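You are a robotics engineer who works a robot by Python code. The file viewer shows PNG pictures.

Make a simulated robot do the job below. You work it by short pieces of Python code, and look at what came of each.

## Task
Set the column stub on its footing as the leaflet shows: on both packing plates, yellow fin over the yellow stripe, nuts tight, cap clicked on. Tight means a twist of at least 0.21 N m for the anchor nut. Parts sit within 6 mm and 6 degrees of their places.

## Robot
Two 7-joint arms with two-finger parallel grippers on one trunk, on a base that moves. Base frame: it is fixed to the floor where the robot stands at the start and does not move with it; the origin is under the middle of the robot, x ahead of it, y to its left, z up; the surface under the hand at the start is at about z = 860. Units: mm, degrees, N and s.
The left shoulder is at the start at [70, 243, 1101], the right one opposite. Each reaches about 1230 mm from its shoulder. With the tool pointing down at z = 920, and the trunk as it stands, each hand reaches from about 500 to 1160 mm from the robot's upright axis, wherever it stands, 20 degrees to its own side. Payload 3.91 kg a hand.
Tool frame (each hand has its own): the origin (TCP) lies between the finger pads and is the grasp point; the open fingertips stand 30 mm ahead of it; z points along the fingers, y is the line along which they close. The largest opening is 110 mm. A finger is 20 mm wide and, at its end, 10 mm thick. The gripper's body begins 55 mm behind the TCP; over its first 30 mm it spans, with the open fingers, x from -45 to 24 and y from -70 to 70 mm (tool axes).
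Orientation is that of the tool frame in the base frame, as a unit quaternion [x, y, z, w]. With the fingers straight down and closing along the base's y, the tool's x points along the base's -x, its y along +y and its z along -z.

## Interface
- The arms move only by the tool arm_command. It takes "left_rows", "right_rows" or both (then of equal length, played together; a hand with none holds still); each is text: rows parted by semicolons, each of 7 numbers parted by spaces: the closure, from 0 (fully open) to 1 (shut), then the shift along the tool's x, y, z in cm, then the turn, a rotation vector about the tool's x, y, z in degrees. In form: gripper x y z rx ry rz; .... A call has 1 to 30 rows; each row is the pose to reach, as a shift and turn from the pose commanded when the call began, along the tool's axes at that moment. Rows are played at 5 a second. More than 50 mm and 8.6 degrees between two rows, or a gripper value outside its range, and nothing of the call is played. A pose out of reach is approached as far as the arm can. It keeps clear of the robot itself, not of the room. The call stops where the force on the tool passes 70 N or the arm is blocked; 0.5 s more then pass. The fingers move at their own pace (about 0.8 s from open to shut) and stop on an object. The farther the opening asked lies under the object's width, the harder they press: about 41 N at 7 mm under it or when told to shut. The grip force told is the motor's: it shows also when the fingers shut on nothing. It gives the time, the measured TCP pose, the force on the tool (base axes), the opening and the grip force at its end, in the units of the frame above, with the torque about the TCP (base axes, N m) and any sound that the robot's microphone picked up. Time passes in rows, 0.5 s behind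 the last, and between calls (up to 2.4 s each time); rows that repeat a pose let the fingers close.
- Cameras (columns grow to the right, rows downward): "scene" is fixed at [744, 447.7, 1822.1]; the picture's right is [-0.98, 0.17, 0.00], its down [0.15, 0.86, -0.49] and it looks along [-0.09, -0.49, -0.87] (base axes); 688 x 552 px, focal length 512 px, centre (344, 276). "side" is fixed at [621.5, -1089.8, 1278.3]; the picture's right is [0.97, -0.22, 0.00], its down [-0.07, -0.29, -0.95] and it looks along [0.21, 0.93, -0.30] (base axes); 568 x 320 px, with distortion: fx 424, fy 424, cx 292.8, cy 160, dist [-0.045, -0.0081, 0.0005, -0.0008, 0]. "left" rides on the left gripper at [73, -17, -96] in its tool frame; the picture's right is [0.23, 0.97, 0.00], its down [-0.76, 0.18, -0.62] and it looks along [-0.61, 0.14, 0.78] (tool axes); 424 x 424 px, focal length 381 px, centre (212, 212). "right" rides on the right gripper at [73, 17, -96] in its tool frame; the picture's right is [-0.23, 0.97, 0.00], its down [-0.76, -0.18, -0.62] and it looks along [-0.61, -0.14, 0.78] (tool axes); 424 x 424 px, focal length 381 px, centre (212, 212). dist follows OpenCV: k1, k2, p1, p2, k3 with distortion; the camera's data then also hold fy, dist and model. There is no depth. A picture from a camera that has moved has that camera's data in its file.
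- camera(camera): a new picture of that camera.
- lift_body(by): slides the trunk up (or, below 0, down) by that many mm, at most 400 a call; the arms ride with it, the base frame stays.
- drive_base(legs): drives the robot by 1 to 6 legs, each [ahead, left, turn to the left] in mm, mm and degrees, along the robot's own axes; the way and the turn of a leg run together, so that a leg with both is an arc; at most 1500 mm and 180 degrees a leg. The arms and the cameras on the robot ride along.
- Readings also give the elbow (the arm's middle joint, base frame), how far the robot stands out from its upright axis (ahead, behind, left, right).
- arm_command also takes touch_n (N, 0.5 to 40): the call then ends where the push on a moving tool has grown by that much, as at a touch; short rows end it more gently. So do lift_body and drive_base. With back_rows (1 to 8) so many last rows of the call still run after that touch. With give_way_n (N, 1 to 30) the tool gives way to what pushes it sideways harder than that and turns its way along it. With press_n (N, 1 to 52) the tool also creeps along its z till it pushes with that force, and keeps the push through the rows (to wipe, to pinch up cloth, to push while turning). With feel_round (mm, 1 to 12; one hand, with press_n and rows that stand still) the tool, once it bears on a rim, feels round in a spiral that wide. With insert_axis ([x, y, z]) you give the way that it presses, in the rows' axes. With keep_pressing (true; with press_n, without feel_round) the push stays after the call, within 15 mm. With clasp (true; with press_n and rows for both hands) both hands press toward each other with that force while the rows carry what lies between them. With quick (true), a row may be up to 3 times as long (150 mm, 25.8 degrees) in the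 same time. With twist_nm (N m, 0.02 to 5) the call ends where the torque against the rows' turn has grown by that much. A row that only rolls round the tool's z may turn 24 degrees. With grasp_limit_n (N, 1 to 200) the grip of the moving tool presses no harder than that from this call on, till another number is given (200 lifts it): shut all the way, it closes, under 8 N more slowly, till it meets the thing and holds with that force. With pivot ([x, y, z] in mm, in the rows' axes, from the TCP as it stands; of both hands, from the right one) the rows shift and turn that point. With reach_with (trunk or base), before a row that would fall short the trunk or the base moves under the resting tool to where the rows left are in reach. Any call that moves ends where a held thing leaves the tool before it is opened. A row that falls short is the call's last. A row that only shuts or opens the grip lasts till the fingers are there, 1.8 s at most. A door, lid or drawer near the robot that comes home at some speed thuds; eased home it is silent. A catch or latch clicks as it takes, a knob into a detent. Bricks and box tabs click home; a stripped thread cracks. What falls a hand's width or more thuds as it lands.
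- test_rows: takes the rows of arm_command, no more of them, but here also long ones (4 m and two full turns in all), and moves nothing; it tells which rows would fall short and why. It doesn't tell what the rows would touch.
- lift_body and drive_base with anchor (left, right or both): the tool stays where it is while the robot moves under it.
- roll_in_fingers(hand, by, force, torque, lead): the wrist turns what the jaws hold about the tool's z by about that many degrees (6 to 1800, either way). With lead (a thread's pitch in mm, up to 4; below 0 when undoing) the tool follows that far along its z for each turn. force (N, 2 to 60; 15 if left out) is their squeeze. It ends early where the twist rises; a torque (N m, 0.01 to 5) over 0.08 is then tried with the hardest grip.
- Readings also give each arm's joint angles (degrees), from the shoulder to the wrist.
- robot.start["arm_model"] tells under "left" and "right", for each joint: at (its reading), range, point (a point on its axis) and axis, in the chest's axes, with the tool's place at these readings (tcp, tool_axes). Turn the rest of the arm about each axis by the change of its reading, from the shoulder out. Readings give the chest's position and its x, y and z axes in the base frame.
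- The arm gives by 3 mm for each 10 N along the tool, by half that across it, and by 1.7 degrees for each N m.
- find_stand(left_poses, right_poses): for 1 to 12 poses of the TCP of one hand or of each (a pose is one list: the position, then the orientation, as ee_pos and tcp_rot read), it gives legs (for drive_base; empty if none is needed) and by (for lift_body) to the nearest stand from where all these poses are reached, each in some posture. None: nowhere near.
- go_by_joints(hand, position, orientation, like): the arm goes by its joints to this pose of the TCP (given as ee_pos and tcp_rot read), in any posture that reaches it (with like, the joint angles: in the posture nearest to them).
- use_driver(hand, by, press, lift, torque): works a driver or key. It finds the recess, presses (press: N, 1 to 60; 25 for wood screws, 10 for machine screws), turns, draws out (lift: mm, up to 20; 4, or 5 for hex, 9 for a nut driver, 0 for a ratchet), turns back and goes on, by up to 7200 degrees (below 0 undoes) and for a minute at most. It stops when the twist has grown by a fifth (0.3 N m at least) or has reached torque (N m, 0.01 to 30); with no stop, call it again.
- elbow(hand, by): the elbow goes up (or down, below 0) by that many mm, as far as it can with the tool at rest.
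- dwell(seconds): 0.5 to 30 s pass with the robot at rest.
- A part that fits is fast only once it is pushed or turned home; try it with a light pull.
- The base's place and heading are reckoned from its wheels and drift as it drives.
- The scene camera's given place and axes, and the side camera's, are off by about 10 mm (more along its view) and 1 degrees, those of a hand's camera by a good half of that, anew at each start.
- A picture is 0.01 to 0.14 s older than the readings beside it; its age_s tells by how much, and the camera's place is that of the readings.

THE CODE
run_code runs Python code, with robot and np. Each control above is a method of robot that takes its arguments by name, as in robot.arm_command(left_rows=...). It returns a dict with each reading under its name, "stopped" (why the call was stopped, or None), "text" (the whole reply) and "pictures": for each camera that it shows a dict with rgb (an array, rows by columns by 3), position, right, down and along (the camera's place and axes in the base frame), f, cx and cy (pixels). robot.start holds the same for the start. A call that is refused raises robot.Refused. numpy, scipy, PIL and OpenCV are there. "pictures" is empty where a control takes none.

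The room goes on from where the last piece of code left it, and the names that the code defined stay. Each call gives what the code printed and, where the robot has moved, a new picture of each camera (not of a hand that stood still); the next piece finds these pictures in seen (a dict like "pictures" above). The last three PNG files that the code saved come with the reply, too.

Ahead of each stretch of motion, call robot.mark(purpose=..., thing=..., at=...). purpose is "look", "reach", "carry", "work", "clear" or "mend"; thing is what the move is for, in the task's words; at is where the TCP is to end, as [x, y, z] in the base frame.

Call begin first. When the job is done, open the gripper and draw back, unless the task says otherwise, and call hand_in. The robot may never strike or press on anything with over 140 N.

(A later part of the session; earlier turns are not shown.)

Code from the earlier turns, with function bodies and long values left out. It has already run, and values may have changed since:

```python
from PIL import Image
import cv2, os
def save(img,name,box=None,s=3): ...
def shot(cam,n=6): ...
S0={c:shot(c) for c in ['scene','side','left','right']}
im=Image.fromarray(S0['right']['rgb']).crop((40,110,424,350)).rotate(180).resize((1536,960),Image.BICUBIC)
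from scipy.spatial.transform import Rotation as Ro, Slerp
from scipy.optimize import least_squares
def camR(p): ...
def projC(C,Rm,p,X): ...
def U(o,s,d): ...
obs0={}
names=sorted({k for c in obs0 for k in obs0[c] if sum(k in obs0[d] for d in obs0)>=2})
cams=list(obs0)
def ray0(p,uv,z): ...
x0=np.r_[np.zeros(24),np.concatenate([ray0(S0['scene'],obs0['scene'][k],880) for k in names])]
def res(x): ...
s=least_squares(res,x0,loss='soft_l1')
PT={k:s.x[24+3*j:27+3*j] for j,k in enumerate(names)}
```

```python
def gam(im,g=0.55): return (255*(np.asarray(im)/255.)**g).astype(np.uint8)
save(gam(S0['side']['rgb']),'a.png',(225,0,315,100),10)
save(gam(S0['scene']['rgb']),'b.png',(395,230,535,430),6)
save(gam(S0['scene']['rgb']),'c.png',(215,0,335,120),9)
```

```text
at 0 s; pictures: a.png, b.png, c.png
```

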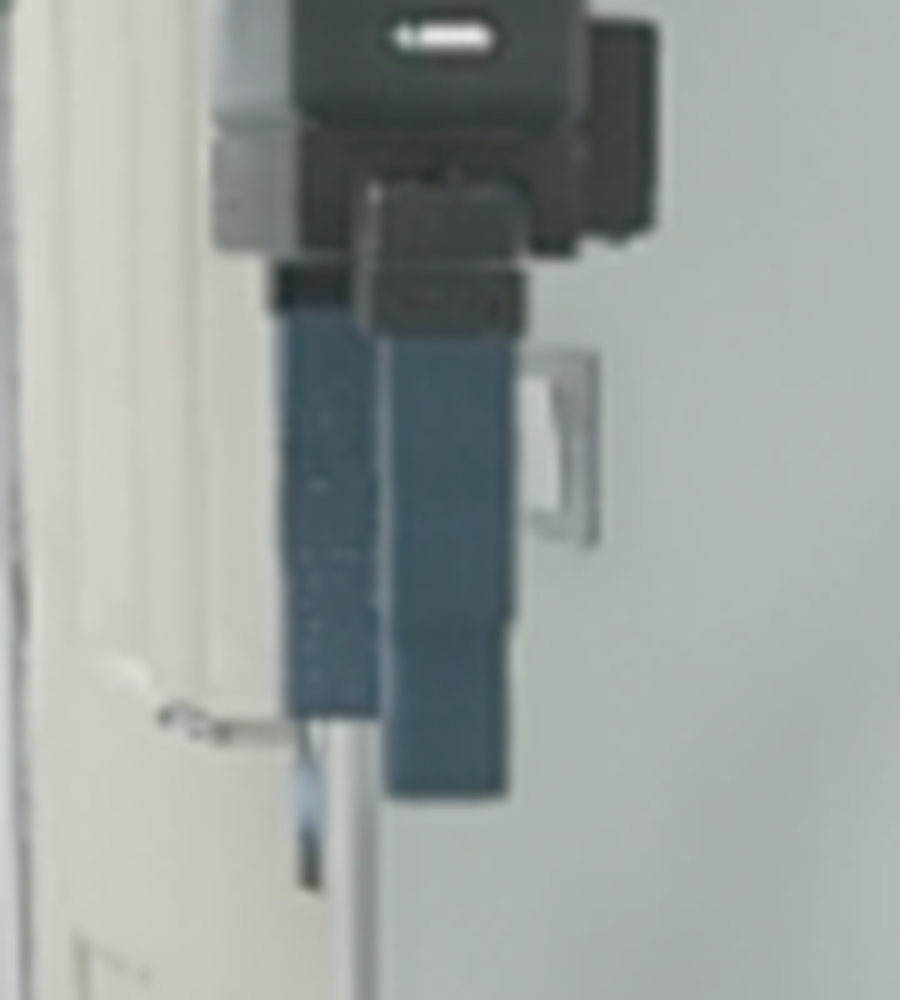

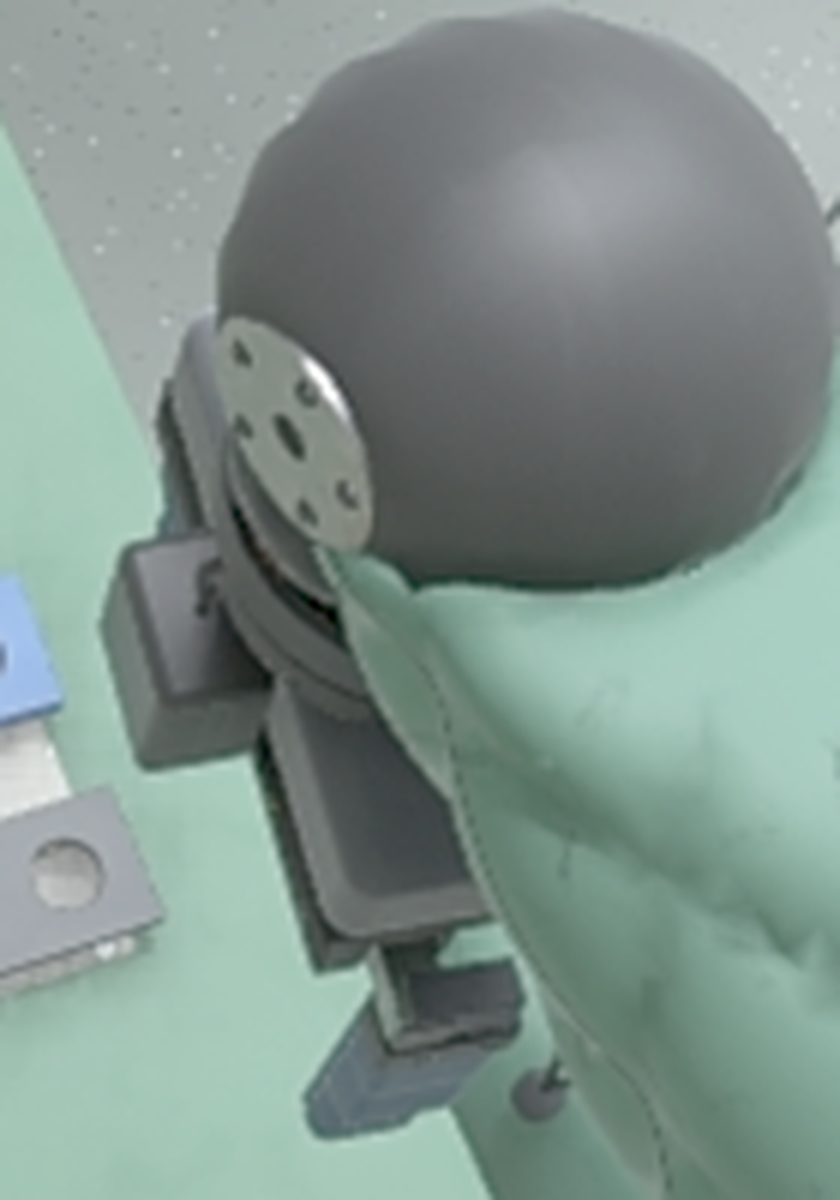

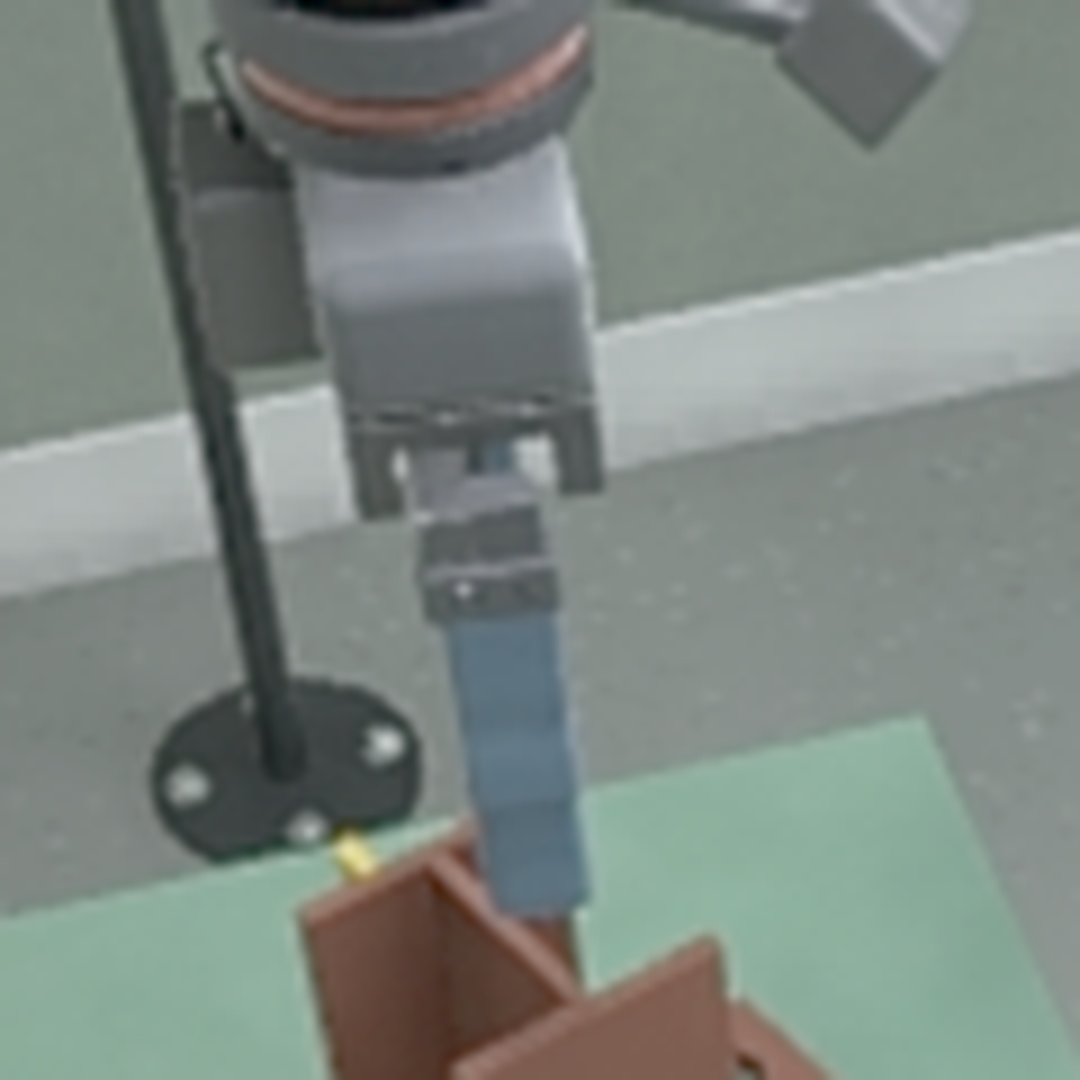

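```python
save(gam(S0['left']['rgb'],0.7),'a.png',None,3)
save(gam(S0['right']['rgb'],0.7),'b.png',None,3)
def pose(r,h): return np.array(r[h+'_ee_pos'],float),Ro.from_quat(r[h+'_tcp_rot'])
for h in ['left','right']:
    t,R=pose(robot.start,h); p=S0[h]
    print(h,R.inv().apply(p['position']-t)); print((R.as_matrix().T@camR(p)).T.round(4).tolist())
    X=np.array([[10,55,30],[-10,55,30],[10,-55,30],[-10,-55,30]])
    print(projC(p['position'],camR(p),p,t+R.apply(X))*3)
print(robot.start['left_tcp_rot'],robot.start['left_ee_pos'])
```

```text
left [ 71.13 -17.06 -96.26]
[[0.226, 0.9741, -0.0007], [-0.7617, 0.1763, -0.6234], [-0.6072, 0.1414, 0.7819]]
[[1076.76  483.76]
 [1010.25  605.57]
 [ 190.32  295.65]
 [ 192.03  446.77]]
right [ 74.39  18.21 -96.19]
[[-0.2257, 0.9742, -0.0014], [-0.7606, -0.1771, -0.6246], [-0.6087, -0.1399, 0.781]]
[[1068.87  322.6 ]
 [1068.12  469.1 ]
 [ 195.96  505.68]
 [ 261.62  624.18]]
[-0.001, 1.0, 0.0, -0.001] [590.5, 249.3, 1247.0]
at 0 s; pictures: a.png, b.png
```

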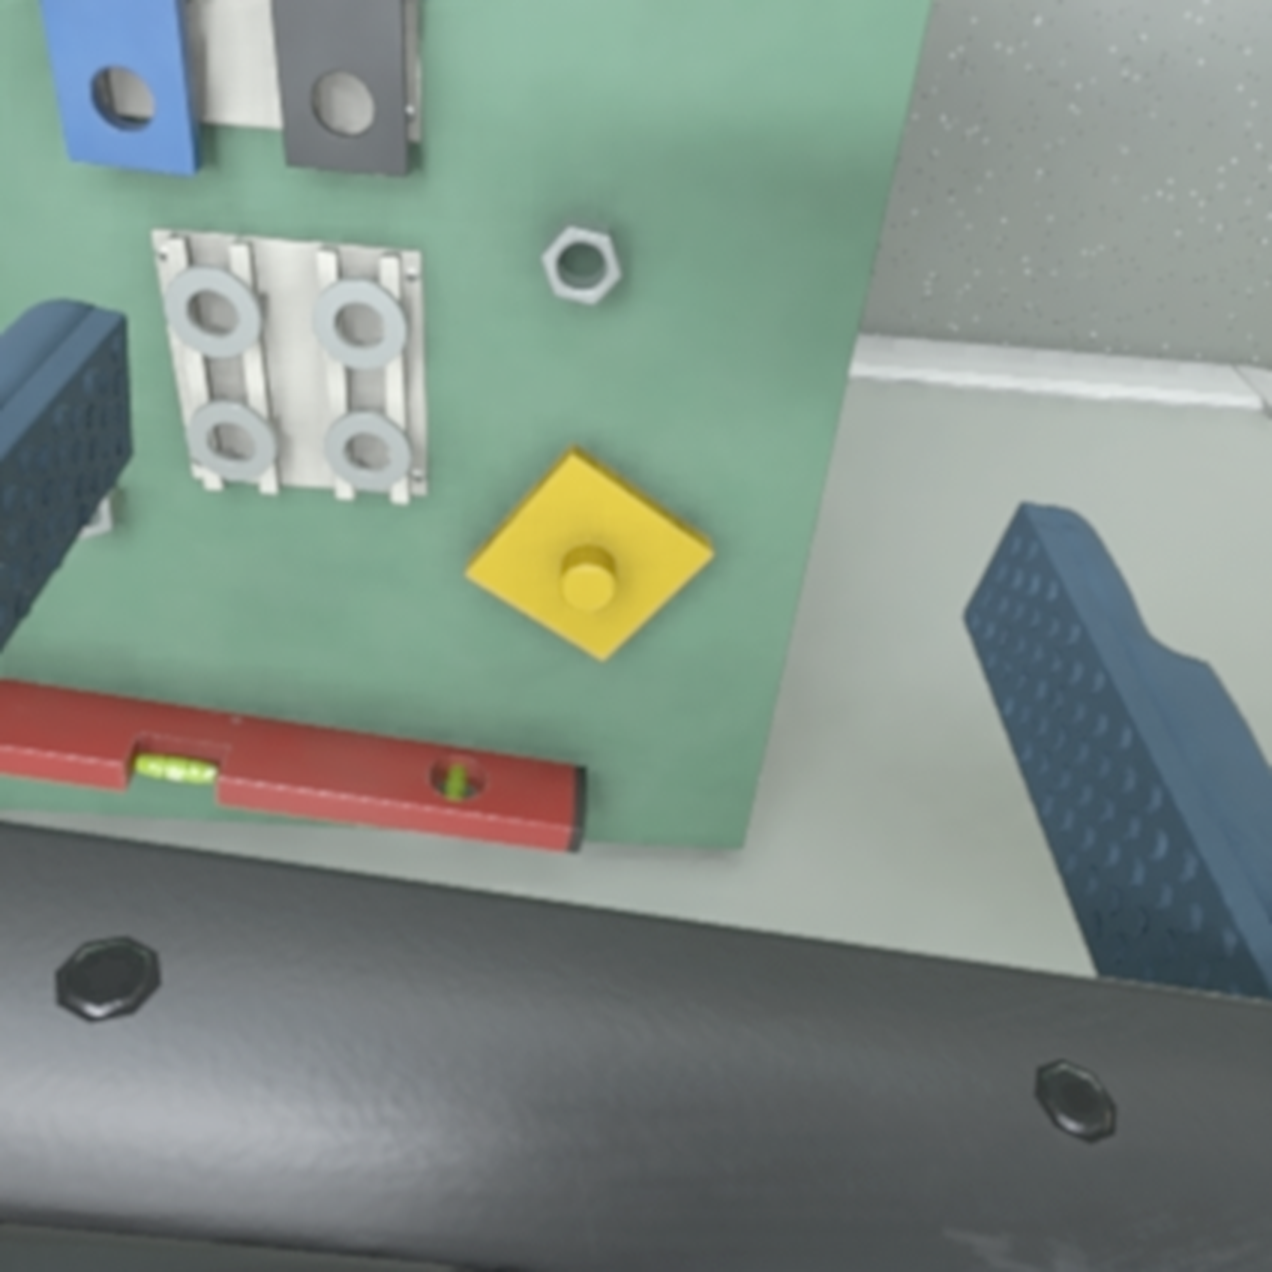

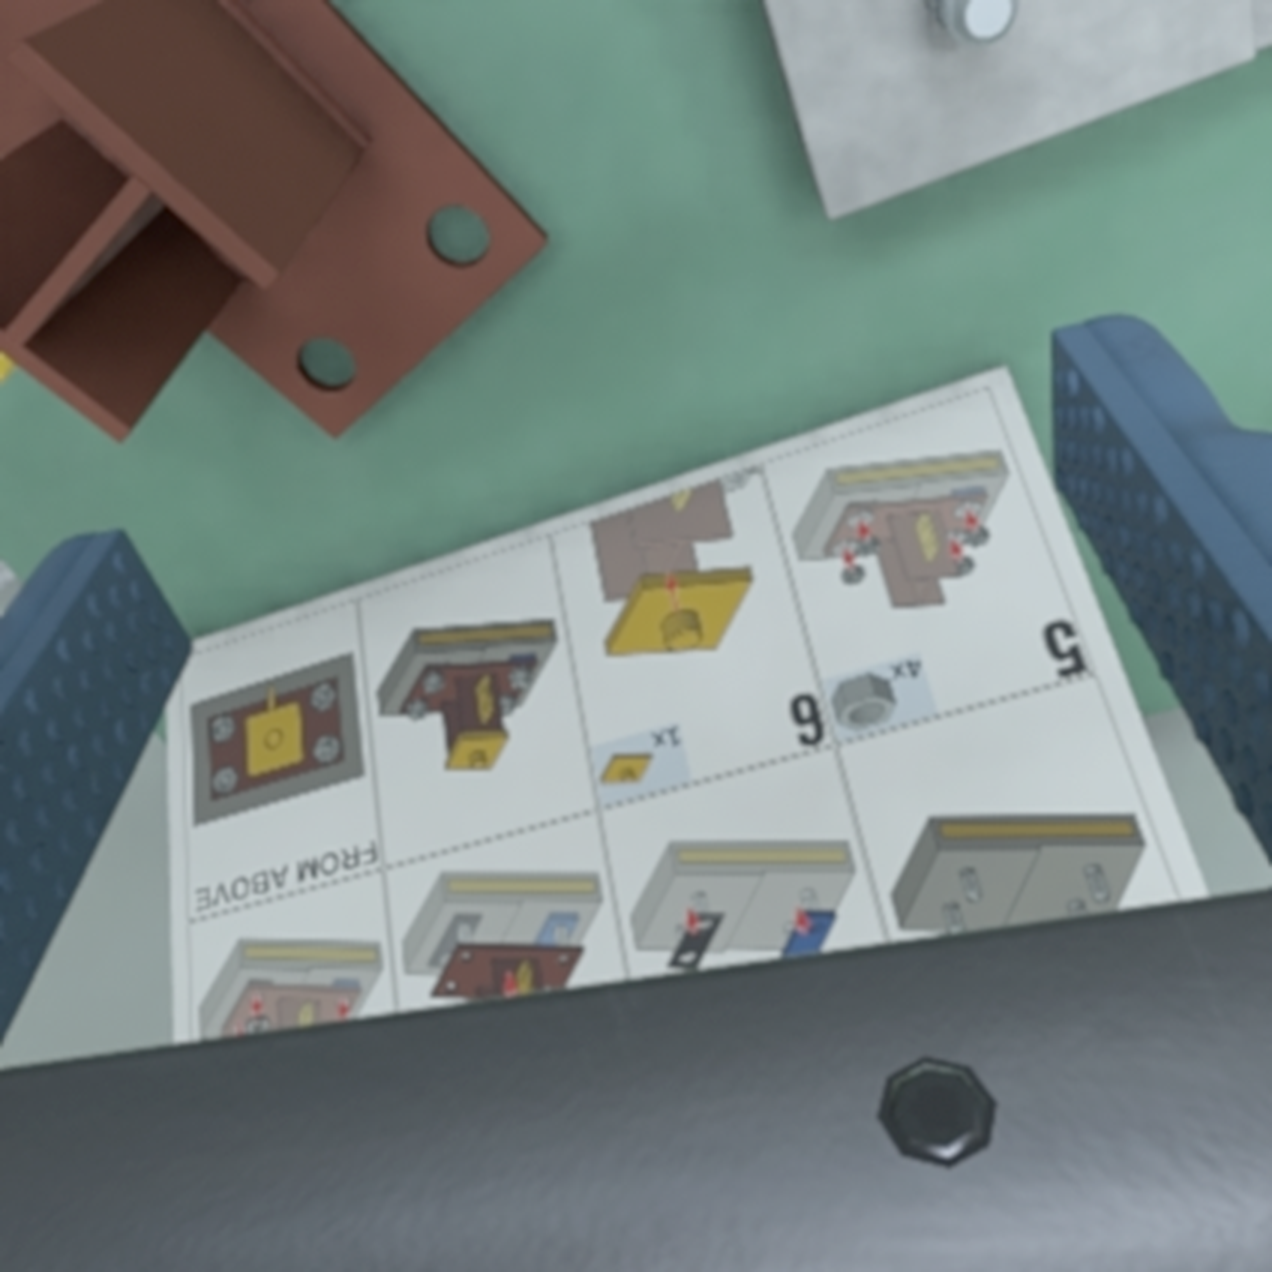

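```python
R0=Ro.from_quat([0,1,0,0])
def RY(yaw,tilt=0): return Ro.from_euler('z',yaw,degrees=True)*R0*Ro.from_euler('y',tilt,degrees=True)
last=robot.start
grip={'left':0.0,'right':0.0}
def W(w): return float(np.clip(1-w/110,0,1))
def yawof(R):
    y=R.apply([0,1,0]); return np.degrees(np.arctan2(-y[0],y[1]))
def show(r,h):
    t,R=pose(r,h)
    print('t',r['time_s'],h,t,'yaw %.2f'%yawof(R),'z',R.apply([0,0,1]).round(4).tolist(),'w',r[h+'_gripper_width'],'ff',r[h+'_finger_force'],'F',r[h+'_force'],'T',r[h+'_wrist_torque'],'stop',r['stopped'])
    print('   q',r[h+'_joint angles'],'chest',r['chest position'],'base',r['robot x, y, heading'],{k:v for k,v in r.items() if k not in robot.start})
def rows_of(h,poses,ref=None):
    t0,Rr=ref or pose(last,h); out=[]
    for p,R,g in poses:
        d=Rr.inv().apply(np.array(p)-t0)/10; rv=(Rr.inv()*R).as_rotvec(degrees=True)
        out.append(' '.join('%.4f'%v for v in [g,*d,*rv]))
    return '; '.join(out)
def path(h,pts,R1=None,g=None,v=200,w=36,rot=(0,1),gr=(0.1,0.8),blend=40,nmin=3,start=None):
    t0,Ra=start or pose(last,h); R1=Ra if R1 is None else R1; g0=grip[h]; g=g0 if g is None else g
    P=[t0]+[np.array(p,float) for p in pts]; D=[P[0]]
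    for i in range(1,len(P)-1):
        a,b,c=P[i-1],P[i],P[i+1]; la,lc=np.linalg.norm(a-b),np.linalg.norm(c-b)
        A=b+(a-b)/la*min(blend,la*0.5); B=b+(c-b)/lc*min(blend,lc*0.5)
        D+=[(1-u)**2*A+2*u*(1-u)*b+u*u*B for u in np.linspace(0,1,15)]
    D=np.array(D+[P[-1]]); L=np.r_[0,np.cumsum(np.linalg.norm(np.diff(D,axis=0),axis=1)+1e-9)]
    rv=(R1*Ra.inv()).as_rotvec()
    def ease(u,a=0.25):
        u=np.clip(u,0,1); vm=1/(1-a)
        return np.where(u<a,vm*u*u/(2*a),np.where(u>1-a,1-vm*(1-u)**2/(2*a),vm*(u-a/2)))
    for n in range(nmin,200):
        u=np.arange(n+1)/n; s=ease(u)*L[-1]; f=ease((u-rot[0])/(rot[1]-rot[0]),0.15)
        if np.diff(s).max()<=v/5 and np.degrees(np.linalg.norm(rv))*np.diff(f).max()<=w/5: break
    X=np.c_[[np.interp(s,L,D[:,k]) for k in range(3)]].T
    G=g0+(g-g0)*np.clip((u-gr[0])/(gr[1]-gr[0]),0,1)
    return [(X[i],Ro.from_rotvec(rv*f[i])*Ra,G[i]) for i in range(1,n+1)]
def play(h,poses,ref=None,quiet=False,**kw):
    global last
    for i in range(0,len(poses),30):
        ch=poses[i:i+30]
        last=robot.arm_command(**{h+'_rows':rows_of(h,ch,ref if i==0 else poses[i-1][:2])},**kw); grip[h]=ch[-1][2]
        if last['stopped']: break
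    if not quiet: show(last,h)
    return last
def test(h,poses):
    k=max(1,int(np.ceil(len(poses)/30))); ps=poses[::-1][::k][::-1]
    print(robot.test_rows(**{h+'_rows':rows_of(h,ps)})['text'])
views=[]
def snap(cam,n=4):
    p=shot(cam,n); v=dict(cam=cam,p=p,obs={},tobs=[],r=last); views.append(v)
    if cam in grip:
        t,R=pose(last,cam); print('view',len(views)-1,'cam in tool',R.inv().apply(p['position']-t),Ro.from_matrix(R.as_matrix().T@camR(p)).as_rotvec(degrees=True))
    return v
for c in cams: views.append(dict(cam=c,p=S0[c],obs=obs0[c],tobs=[],r=robot.start))
tgt=[627,70,975]
ps=path('left',[[627,70,1060],tgt],RY(7.5),W(70))
test('left',ps); print(len(ps))
robot.mark(purpose='reach',thing='blue packing plate',at=tgt)
play('left',ps); print(last['text'])
v=snap('left'); save(v['p']['rgb'],'a.png',None,3)
```

```text
every row is in reach
12
t 3.5 left [625.9  69.8 976.2] yaw 7.34 z [-0.0024, 0.0059, -1.0] w 70.2 ff 0.0 F [0.5, 0.5, 0.5] T [0.01, -0.02, -0.01] stop None
   q [98.6, 39.7, -91.3, 121.3, -82.6, 90.2, -91.2] chest [10.0, -2.1, 1101.6] base [-0.1, 2.7, -0.2] {"left joints allow a turn about the tool's z of": [80.0, -280.0]}
time_s: 3.5
left_ee_pos: [625.9, 69.8, 976.2]
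left_tcp_rot: [-0.064, 0.998, 0.003, -0.001]
left_force: [0.5, 0.5, 0.5]
left_wrist_torque: [0.01, -0.02, -0.01]
left_gripper_width: 70.2
left_finger_force: 0.0
left_joint angles: [98.6, 39.7, -91.3, 121.3, -82.6, 90.2, -91.2]
left_elbow: [505.0, 561.8, 1166.8]
right_ee_pos: [738.6, -352.0, 1222.3]
right_tcp_rot: [0.0, 1.0, -0.001, -0.001]
right_force: [-0.3, 0.0, -0.3]
right_wrist_torque: [0.0, 0.03, 0.0]
right_gripper_width: 110.0
right_finger_force: 0.2
right_joint angles: [104.3, 54.2, -74.1, 98.3, -77.0, 115.4, -131.9]
right_elbow: [403.5, -660.4, 1199.0]
left joints allow a turn about the tool's z of: [80.0, -280.0]
trunk travel left (down, up): [-546.0, 394.0]
robot x, y, heading: [-0.1, 2.7, -0.2]
stands out: [806.0, 270.0, 636.0, 754.0]
chest position: [10.0, -2.1, 1101.6]
chest axes: [[1.0, 0.0, -0.0095], [0.0, 1.0, 0.0014], [0.0095, -0.0014, 1.0]]
view 4 cam in tool [ 72.02 -15.67 -94.78] [-32.37 -25.89  73.68]
at 4 s; pictures: scene, left, side, a.png
```

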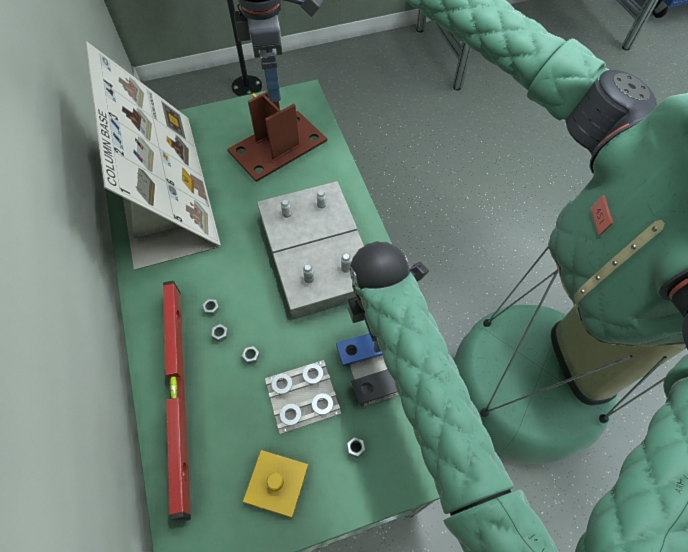

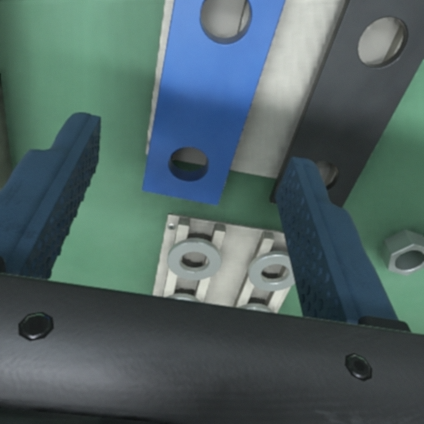

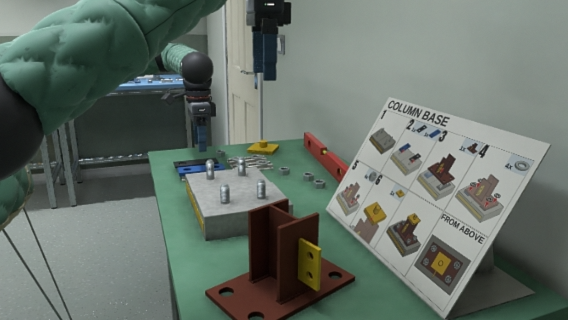

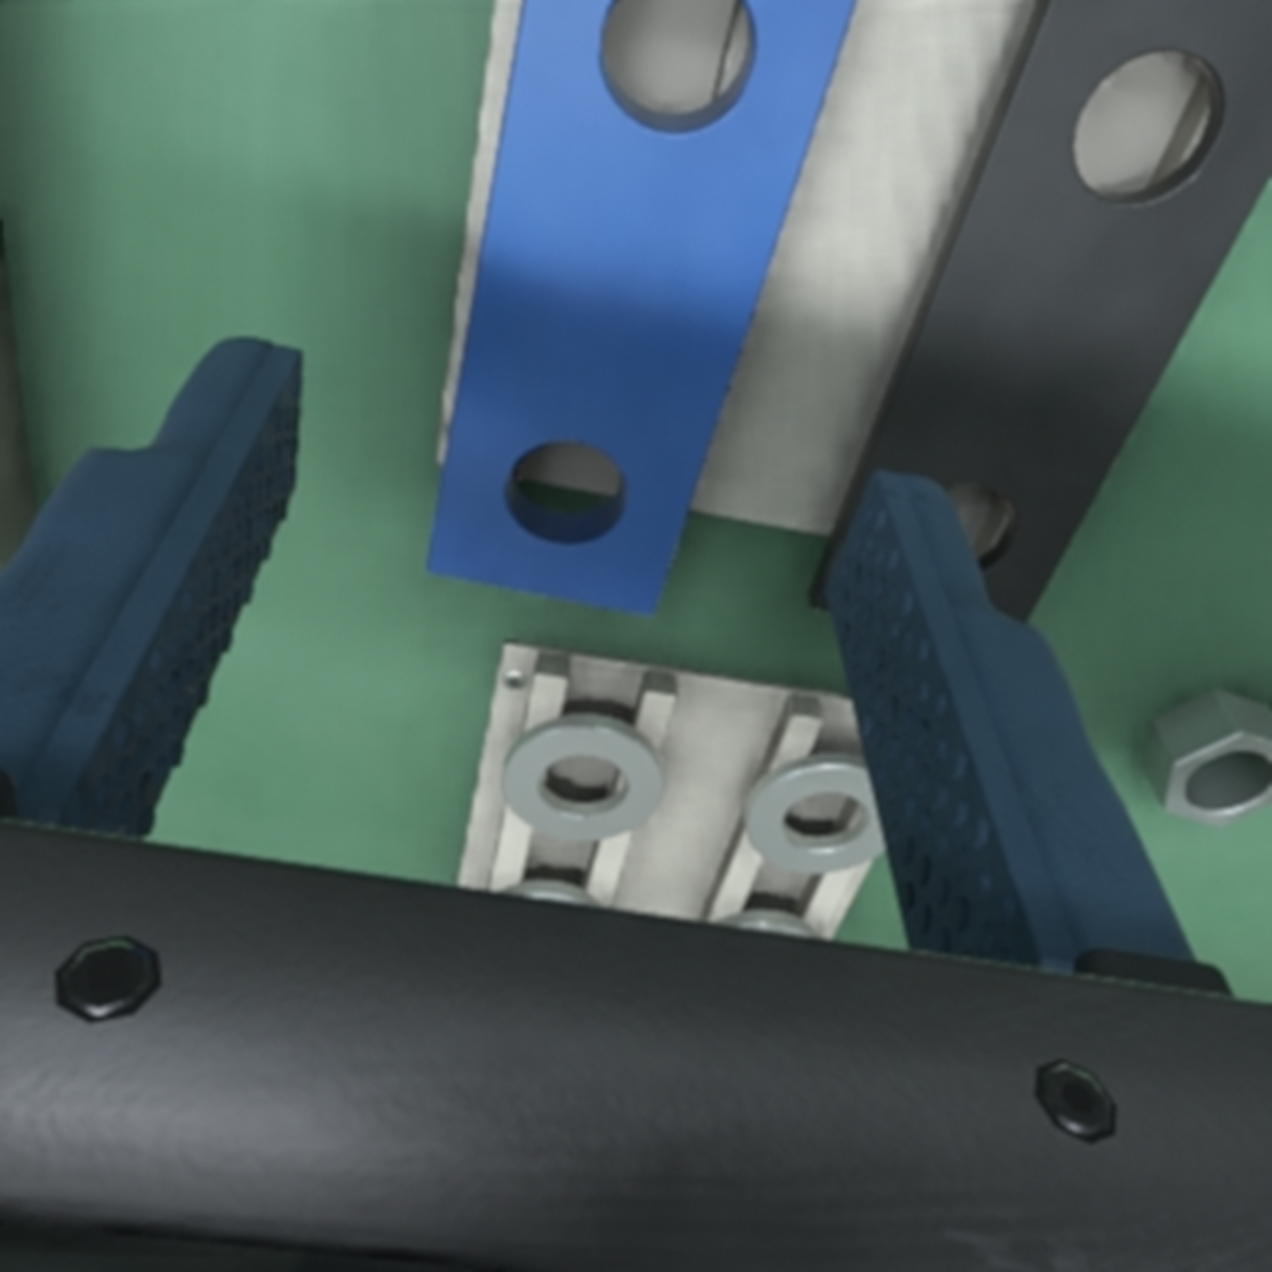

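```python
for i in range(2):
    p=robot.camera(camera='right')['pictures']['right']; print(p['position'],p['right'].tolist(),p['down'].tolist(),p['along'].tolist())
p=S0['right']; print(p['position'],p['right'].tolist(),p['down'].tolist(),p['along'].tolist())
for p in [seen['left'],views[4]['p'],last['pictures'].get('left')]:
    if p: print(p['position'],p['right'].tolist(),p['down'].tolist(),p['along'].tolist())
print(last['pictures'].keys())
AM=robot.start['arm_model']
def fk(r,h):
    m=AM[h]; q=np.array(r[h+'_joint angles'])-m['at']; t=np.array(m['tcp']); A=np.array(m['tool_axes']).T
    for i in range(6,-1,-1):
        ax=np.array(m['axis'][i]); Rr=Ro.from_rotvec(ax/np.linalg.norm(ax)*np.radians(q[i])).as_matrix(); o=np.array(m['point'][i])
        t=o+Rr@(t-o); A=Rr@A
    C=np.array(r['chest axes']).T
    return np.array(r['chest position'])+C@t, Ro.from_matrix(C@A)
for r in [robot.start,last]:
    for h in grip:
        t,R=fk(r,h); t2,R2=pose(r,h); print(h,t-t2,(R*R2.inv()).as_rotvec(degrees=True))
```

```text
[ 666.2 -334.4 1318.8] [0.2277, 0.9738, -0.0002] [0.7632, -0.1784, 0.6211] [0.6048, -0.1415, -0.7838]
[ 666.2 -334.4 1318.8] [0.2277, 0.9738, -0.0002] [0.7632, -0.1784, 0.6211] [0.6048, -0.1415, -0.7838]
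[ 665.  -334.4 1318.9] [0.2257, 0.9743, -0.001] [0.7619, -0.1758, 0.6234] [0.6071, -0.1415, -0.7819]
[ 556.7   44.5 1071. ] [-0.3503, 0.9366, 0.0034] [0.7337, 0.2721, 0.6226] [0.5822, 0.2206, -0.7825]
[ 556.7   44.5 1071. ] [-0.3503, 0.9366, 0.0034] [0.7337, 0.2721, 0.6226] [0.5822, 0.2206, -0.7825]
dict_keys([])
left [-11.35  -0.     4.77] [ 0.06 -0.52 -0.13]
right [-12.22   1.8    7.51] [ 0.17 -0.59 -0.02]
left [-9.44  0.01  7.15] [-0.16 -0.52 -0.07]
right [-11.14  -0.86   8.08] [ 0.1  -0.5   0.07]
at 4 s; pictures: none, as the robot has not moved
```

```python
from scipy.ndimage import map_coordinates, gaussian_filter1d
from scipy.sparse import lil_matrix
def nomcam(h):
    s=-1 if h=='left' else 1
    al=np.array([-0.607,-s*0.141,0.782]); al/=np.linalg.norm(al); ri=np.array([-s*0.2263,0.974,0]); ri-=al*(ri@al); ri/=np.linalg.norm(ri)
    return np.array([72.8,s*16.9,-95.9]),np.array([ri,np.cross(al,ri),al]).T
CAL={c:np.zeros(6) for c in cams}; FING=np.array([10.,0.,30.])
def vpose0(v):
    if 'p0' not in v:
        h=v['cam']; t,R=pose(v['r'],h); c,M=nomcam(h)
        R2=Ro.from_matrix(camR(v['p'])@M.T); Rm=Ro.concatenate([R,R2]).mean(); t2=v['p']['position']-R2.apply(c)
        v['p0']=((t+t2)/2,Rm.as_matrix())
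    return v['p0']
def rm(d): return cv2.Rodrigues(np.radians(np.asarray(d,float)))[0]
def vpose(v,dv=None):
    t,R=vpose0(v); d=v.get('d',np.zeros(6)) if dv is None else dv
    return t+d[:3],rm(d[3:])@R
def handeye(h,d=None):
    d=CAL[h] if d is None else d; c,M=nomcam(h); return c+d[:3],rm(d[3:])@M
def vcam(v,d=None,dv=None):
    h=v['cam']; d=CAL[h] if d is None else d
    if h in grip:
        t,R=vpose(v,dv); c,M=handeye(h,d); return t+R@c,R@M
    return v['p']['position']+d[:3],rm(d[3:])@camR(v['p'])
def proj(v,X): return projC(*vcam(v),v['p'],np.array(X,float))
def back(v,uv,z):
    p=v['p']; C,M=vcam(v); uv=np.atleast_2d(uv).astype(float)
    n=(uv-[p['cx'],p['cy']])/p['f']
    if 'dist' in p: n=cv2.undistortPoints(n[:,None],np.eye(3),p['dist'])[:,0]
    d=np.c_[n,np.ones(len(n))]@M.T; return C+d*((z-C[2])/d[:,2])[:,None]
def samp(v,X):
    uv=proj(v,X.reshape(-1,3))-0.5; im=v['p']['rgb'].astype(float)
    return np.stack([map_coordinates(im[...,k],[uv[:,1],uv[:,0]],order=1,cval=np.nan) for k in range(3)],-1).reshape(X.shape[:-1]+(3,))
marks=[]
def circ(v,c,r,band=1.5,arc=(0,360),feat=None,sign=0,fixr=False,it=3):
    c=np.array(c,float); a=np.radians(np.arange(arc[0],arc[1],4.)); E=np.c_[np.cos(a),np.sin(a),0*a]
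    for k in range(it):
        s=np.linspace(-band,band,61); I=samp(v,c+E[:,None]*(r+s)[None,:,None])
        if feat is not None: I=(I@np.array(feat,float))[...,None]
        g=gaussian_filter1d(I,3,axis=1,order=1,mode='nearest'); g=np.linalg.norm(g,axis=2) if sign==0 else sign*g.mean(2)
        ok=np.isfinite(g).all(1); g=np.nan_to_num(g); j=g.argmax(1); ok&=(j>2)&(j<58)&(g.max(1)>0.25*np.median(g.max(1)[ok]))
        Q=(c+E*(r+s[j])[:,None])[ok]
        f=least_squares(lambda x:np.r_[np.linalg.norm(Q[:,:2]-x[:2],axis=1)-(r if fixr else x[2])],[c[0],c[1],r],loss='cauchy',f_scale=0.15)
        c[:2]=f.x[:2]; r=r if fixr else f.x[2]; band=max(band*0.7,0.9)
    marks.append((id(v),proj(v,Q)))
    return c,r,np.median(abs(f.fun)),len(Q)
def draw(v,name='a.png',box=None,s=3,extra=(),g=0.8):
    H,Wd=v['p']['rgb'].shape[:2]; box=box or (0,0,Wd,H)
    im=Image.fromarray(gam(v['p']['rgb'],g)).crop(box); im=np.array(im.resize((int(im.width*s),int(im.height*s)),Image.BICUBIC))
    for col,L in (((255,0,0),[m for i,m in marks if i==id(v)]),((255,255,0),[proj(v,e) for e in extra])):
        for m in L:
            for u in m: cv2.circle(im,(int((u[0]-box[0])*s),int((u[1]-box[1])*s)),1,col,-1)
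    Image.fromarray(im).save(name)
def ring(c,r,n=48):
    a=np.linspace(0,2*np.pi,n,endpoint=False); return np.array(c)+r*np.c_[np.cos(a),np.sin(a),0*a]
cons=[]  # functions of PT dict -> residual list, with names
def BA(verbose=True):
    global FING
    cnt={}
    for v in views:
        for k in v['obs']: cnt[k]=cnt.get(k,0)+1
    nm=sorted(k for k in cnt if cnt[k]>=2); hv=[i for i,v in enumerate(views) if v['cam'] in grip and v['obs']]
    for k in nm:
        if k not in PT:
            v=[v for v in views if k in v['obs']][-1]; PT[k]=back(v,v['obs'][k][:2],880)[0]
    o1=27; o2=o1+6*len(hv); ix={k:o2+3*j for j,k in enumerate(nm)}
    x0=np.concatenate([CAL[c] for c in cams]+[FING]+[views[i].get('d',np.zeros(6)) for i in hv]+[PT[k] for k in nm])
    def res(x,sp=False):
        r=[];dep=[];lab=[]
        def add(e,d,l):
            r.append(np.ravel(e))
            if sp: dep.extend([d]*len(r[-1])); lab.extend([l]*len(r[-1]))
        for i,c in enumerate(cams):
            sg=(7,0.7) if i<2 else (4,0.5); add(x[6*i:6*i+6]/np.repeat(sg,3),list(range(6*i,6*i+6)),c)
        add((x[24:27]-[10,0,30])/[0.7,0.7,0.4],[24,25,26],'fing')
        for i,v in enumerate(views):
            ci=cams.index(v['cam']); d=x[6*ci:6*ci+6]; dd=list(range(6*ci,6*ci+6)); dv=None
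            if v['tobs']:
                T=np.array(v['tobs'],float); X=np.c_[T[:,0]*x[24],T[:,1]*(T[:,2]/2+x[25]),0*T[:,0]+x[26]]
                add((projC(*handeye(v['cam'],d),v['p'],X)-T[:,3:5])/0.6,dd+[24,25,26],(i,'tip'))
            if not v['obs']: continue
            if i in hv:
                j=o1+6*hv.index(i); dv=x[j:j+6]; dd=dd+list(range(j,j+6)); add(dv/np.repeat([0.5,0.09],3),dd,(i,'pose'))
            C,M=vcam(v,d,dv); ks=[k for k in v['obs'] if k in ix]
            if not ks: continue
            uv=projC(C,M,v['p'],np.array([x[ix[k]:ix[k]+3] for k in ks]))
            for k,u in zip(ks,uv):
                o=v['obs'][k]; add((u-o[:2])/(o[2] if len(o)>2 else 0.5),dd+list(range(ix[k],ix[k]+3)) if sp else None,(i,k))
        for ks,f in cons:
            if all(k in ix for k in ks): add(f(*[x[ix[k]:ix[k]+3] for k in ks]),[ix[k]+j for k in ks for j in range(3)],ks)
        r=np.concatenate(r)
        return (r,dep,lab) if sp else r
    r,dep,lab=res(x0,True); Sp=lil_matrix((len(r),len(x0)))
    for i,d in enumerate(dep): Sp[i,d]=1
    from scipy.optimize._numdiff import approx_derivative,group_columns
    grp=group_columns(Sp.tocsr())
    s=least_squares(res,x0,jac=lambda x:approx_derivative(res,x,method='2-point',abs_step=1e-5,sparsity=(Sp.tocsr(),grp)).toarray(),loss='soft_l1',f_scale=1.5,x_scale='jac',max_nfev=40); x=s.x
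    sd=np.sqrt(np.diag(np.linalg.pinv(s.jac.T@s.jac)))
    for i,c in enumerate(cams): CAL[c]=x[6*i:6*i+6]
    FING=x[24:27]
    for j,i in enumerate(hv): views[i]['d']=x[o1+6*j:o1+6*j+6]
    for k in nm: PT[k]=x[ix[k]:ix[k]+3]; SD[k]=sd[ix[k]:ix[k]+3]
    if verbose:
        print('cost',round(s.cost,1),'dof',len(r)-len(x),'fing',FING,'bad',[(lab[i],round(s.fun[i],1)) for i in np.where(abs(s.fun)>2.8)[0]])
        for i,c in enumerate(cams): print(c,CAL[c],sd[6*i:6*i+6])
SD={}
def pp(*ks):
    for k in ks: print(k,PT[k],'+-',SD.get(k))
def tips(v,w,s,L): v['tobs']=[(a,b,w,u/s,vv/s) for a,b,u,vv in L]
tips(views[2],110,3,[(1,1,1023,502),(-1,1,963,617),(1,-1,126,315),(-1,-1,133,456)])
tips(views[3],110,3,[(1,1,1052,331),(-1,1,1056,476),(1,-1,122,529),(-1,-1,193,642)])
tips(views[4],70.2,3,[(1,1,876,470),(-1,1,826,589),(1,-1,302,351),(-1,-1,295,486)])
v=views[4]
v['obs']=U((0,0),3,dict(bN=(677,54),bF=(566,494),kN=(1146,130),bcFR=(427,571),bcFL=(654,615),wNR=(583,783),wNL=(823,819),rk1=(504,645)))
views[2]['obs']['rk1']=(252/5,384/5); views[0]['obs']['rk1']=(190+668/5,280+401/5)
def level(*ks,s=0.15): cons.append((ks,lambda *P:(np.array(P)[:,2]-np.array(P)[:,2].mean())/s))
level('bN','bF','bcFR','bcFL','bcNR'); level('kN','kF','kcFR','kcFL','kcNL'); level('wNR','wNL','wFR','wFL'); level('n1','n2','n3','n4'); level('c1','c2','c3','c4'); level('sNL','sNR','sFL','sFR'); level('h1','h2','h3','p1','p2','p3'); level('t1','t2','t3'); level('fFR','fNR','fmid'); level('fFL','fNL')
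BA(); pp('bN','bF','kN','kF','wNR','n4','rk1','sNL','fNL','fNR','h1','c1')
marks.clear()
for vi,k,r,feat,sg,arc in [(4,'bN',13,[-1,0,1],1,(0,360)),(4,'bF',13,[-1,0,1],1,(0,360)),(4,'wNR',20,None,0,(-90,90)),(2,'bF',13,[-1,0,1],1,(0,360)),(2,'kF',13,None,0,(0,360)),(4,'kN',13,None,0,(150,330))]:
    c,rr,e,n=circ(views[vi],PT[k],r,feat=feat,sign=sg,arc=arc); print(vi,k,c,rr,e,n,proj(views[vi],c)[0]-views[vi]['obs'][k][:2])
draw(v)
```

```text
cost 26.0 dof 146 fing [ 9.39  0.47 29.96] bad []
scene [ 3.63 -2.67  1.55 -0.34  0.08 -0.25] [4.15 3.18 3.44 0.2  0.23 0.13]
side [ 2.24 -5.03  2.68 -0.8  -0.73  0.13] [2.65 4.12 3.46 0.16 0.17 0.14]
left [ 0.9   5.66  0.2  -0.23  0.19 -0.16] [0.67 0.52 0.99 0.17 0.19 0.12]
right [-3.34  5.12  7.79 -0.4   0.19 -0.05] [0.67 0.81 0.89 0.26 0.23 0.17]
bN [587.55  70.07 882.58] +- [0.79 0.61 1.64]
bF [666.18  78.75 882.57] +- [1.05 0.7  1.64]
kN [572.46 146.27 875.92] +- [0.84 0.98 1.8 ]
kF [650.77 157.4  875.92] +- [1.16 0.92 1.8 ]
wNR [747.81 110.01 874.13] +- [1.23 0.87 1.56]
n4 [691.57 258.62 875.17] +- [1.28 1.09 1.83]
rk1 [722.85  81.38 861.66] +- [1.3  0.82 1.84]
sNL [647.06 -90.04 956.57] +- [1.21 1.45 1.64]
fNL [585.43 -44.89 906.95] +- [1.2  1.4  1.86]
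fNR [ 626.09 -320.28  914.3 ] +- [1.38 1.82 1.77]
h1 [ 839.47 -498.39  870.05] +- [1.67 2.14 2.01]
c1 [860.22 233.58 872.17] +- [1.73 1.21 1.96]
4 bN [587.21  69.99 882.58] 11.457091181118866 0.057582691591154145 61 [ 0.13 -0.91]
4 bF [666.28  78.89 882.57] 11.441838182157403 0.09303919315450226 90 [0.2  0.13]
4 wNR [748.3  110.35 874.13] 20.351940208801743 0.16501515779128084 44 [0.21 0.54]
2 bF [666.23  78.84 882.57] 11.173006034662308 0.18066124256759064 90 [-0.01  0.34]
2 kF [651.34 157.13 875.92] 11.724292126191578 0.24561953283896543 90 [-0.41  0.55]
4 kN [572.37 146.89 875.92] 11.934928179009441 0.11542081348727073 45 [1.2  0.28]
at 4 s; pictures: a.png
```

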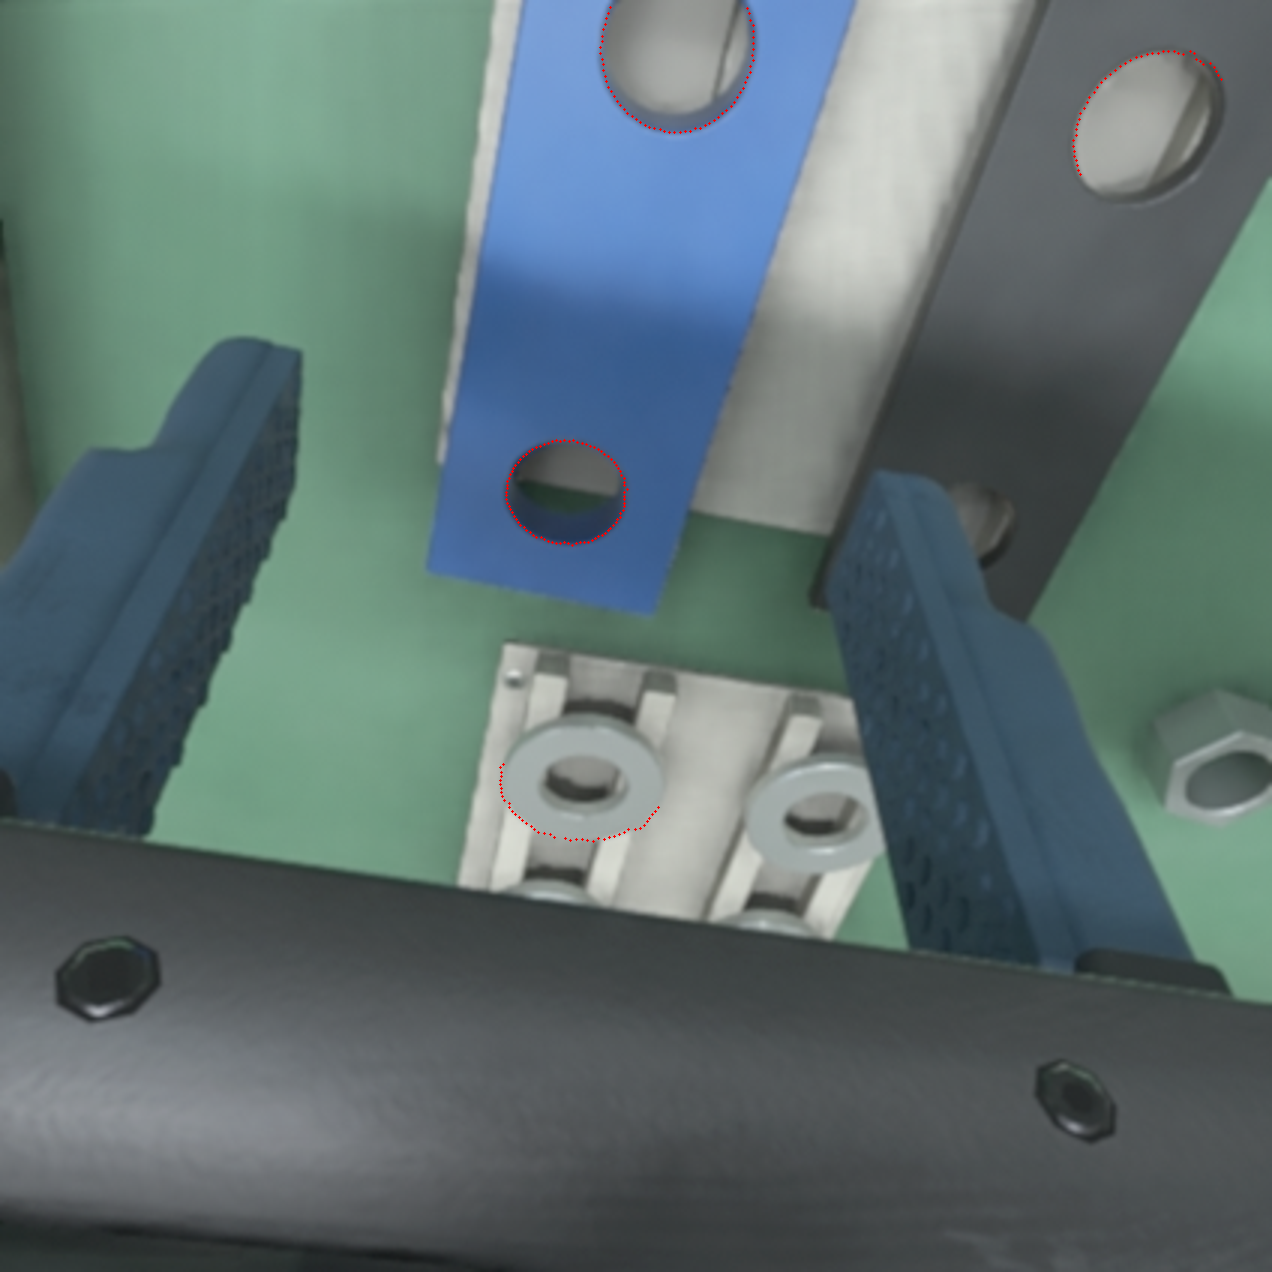

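```python
def vref(v):
    t,R=vpose(v); return t,Ro.from_matrix(R)
def hold(ps,g,n=1): return ps+[(ps[-1][0],ps[-1][1],g)]*n
for k,c in (('bN',[587.21,69.99,882.58]),('bF',[666.28,78.89,882.57])): v['obs'][k]=(*proj(v,c)[0],0.3)
ref=vref(v); tgt=[626.8,74.4,903.5]
robot.mark(purpose='reach',thing='blue packing plate',at=tgt)
ps=path('left',[[626.8,74.4,935],tgt],RY(6.4),W(64),v=90,start=ref,rot=(0,0.6))
play('left',hold(ps,1.0),ref)
v=snap('left'); draw(v)
```

```text
t 6.4 left [625.7  72.8 903.2] yaw 6.54 z [0.006, 0.0003, -1.0] w 47.6 ff 41.3 F [-0.2, 0.1, 0.5] T [0.09, -0.11, 0.04] stop None
   q [94.2, 40.1, -94.9, 122.0, -89.2, 86.3, -91.7] chest [11.1, -1.4, 1100.6] base [-0.1, 2.7, -0.2] {"left joints allow a turn about the tool's z of": [70.0, -260.0]}
view 5 cam in tool [ 70.05 -16.4  -96.52] [-32.52 -25.71  73.77]
at 6 s; pictures: scene, left, side, a.png
```

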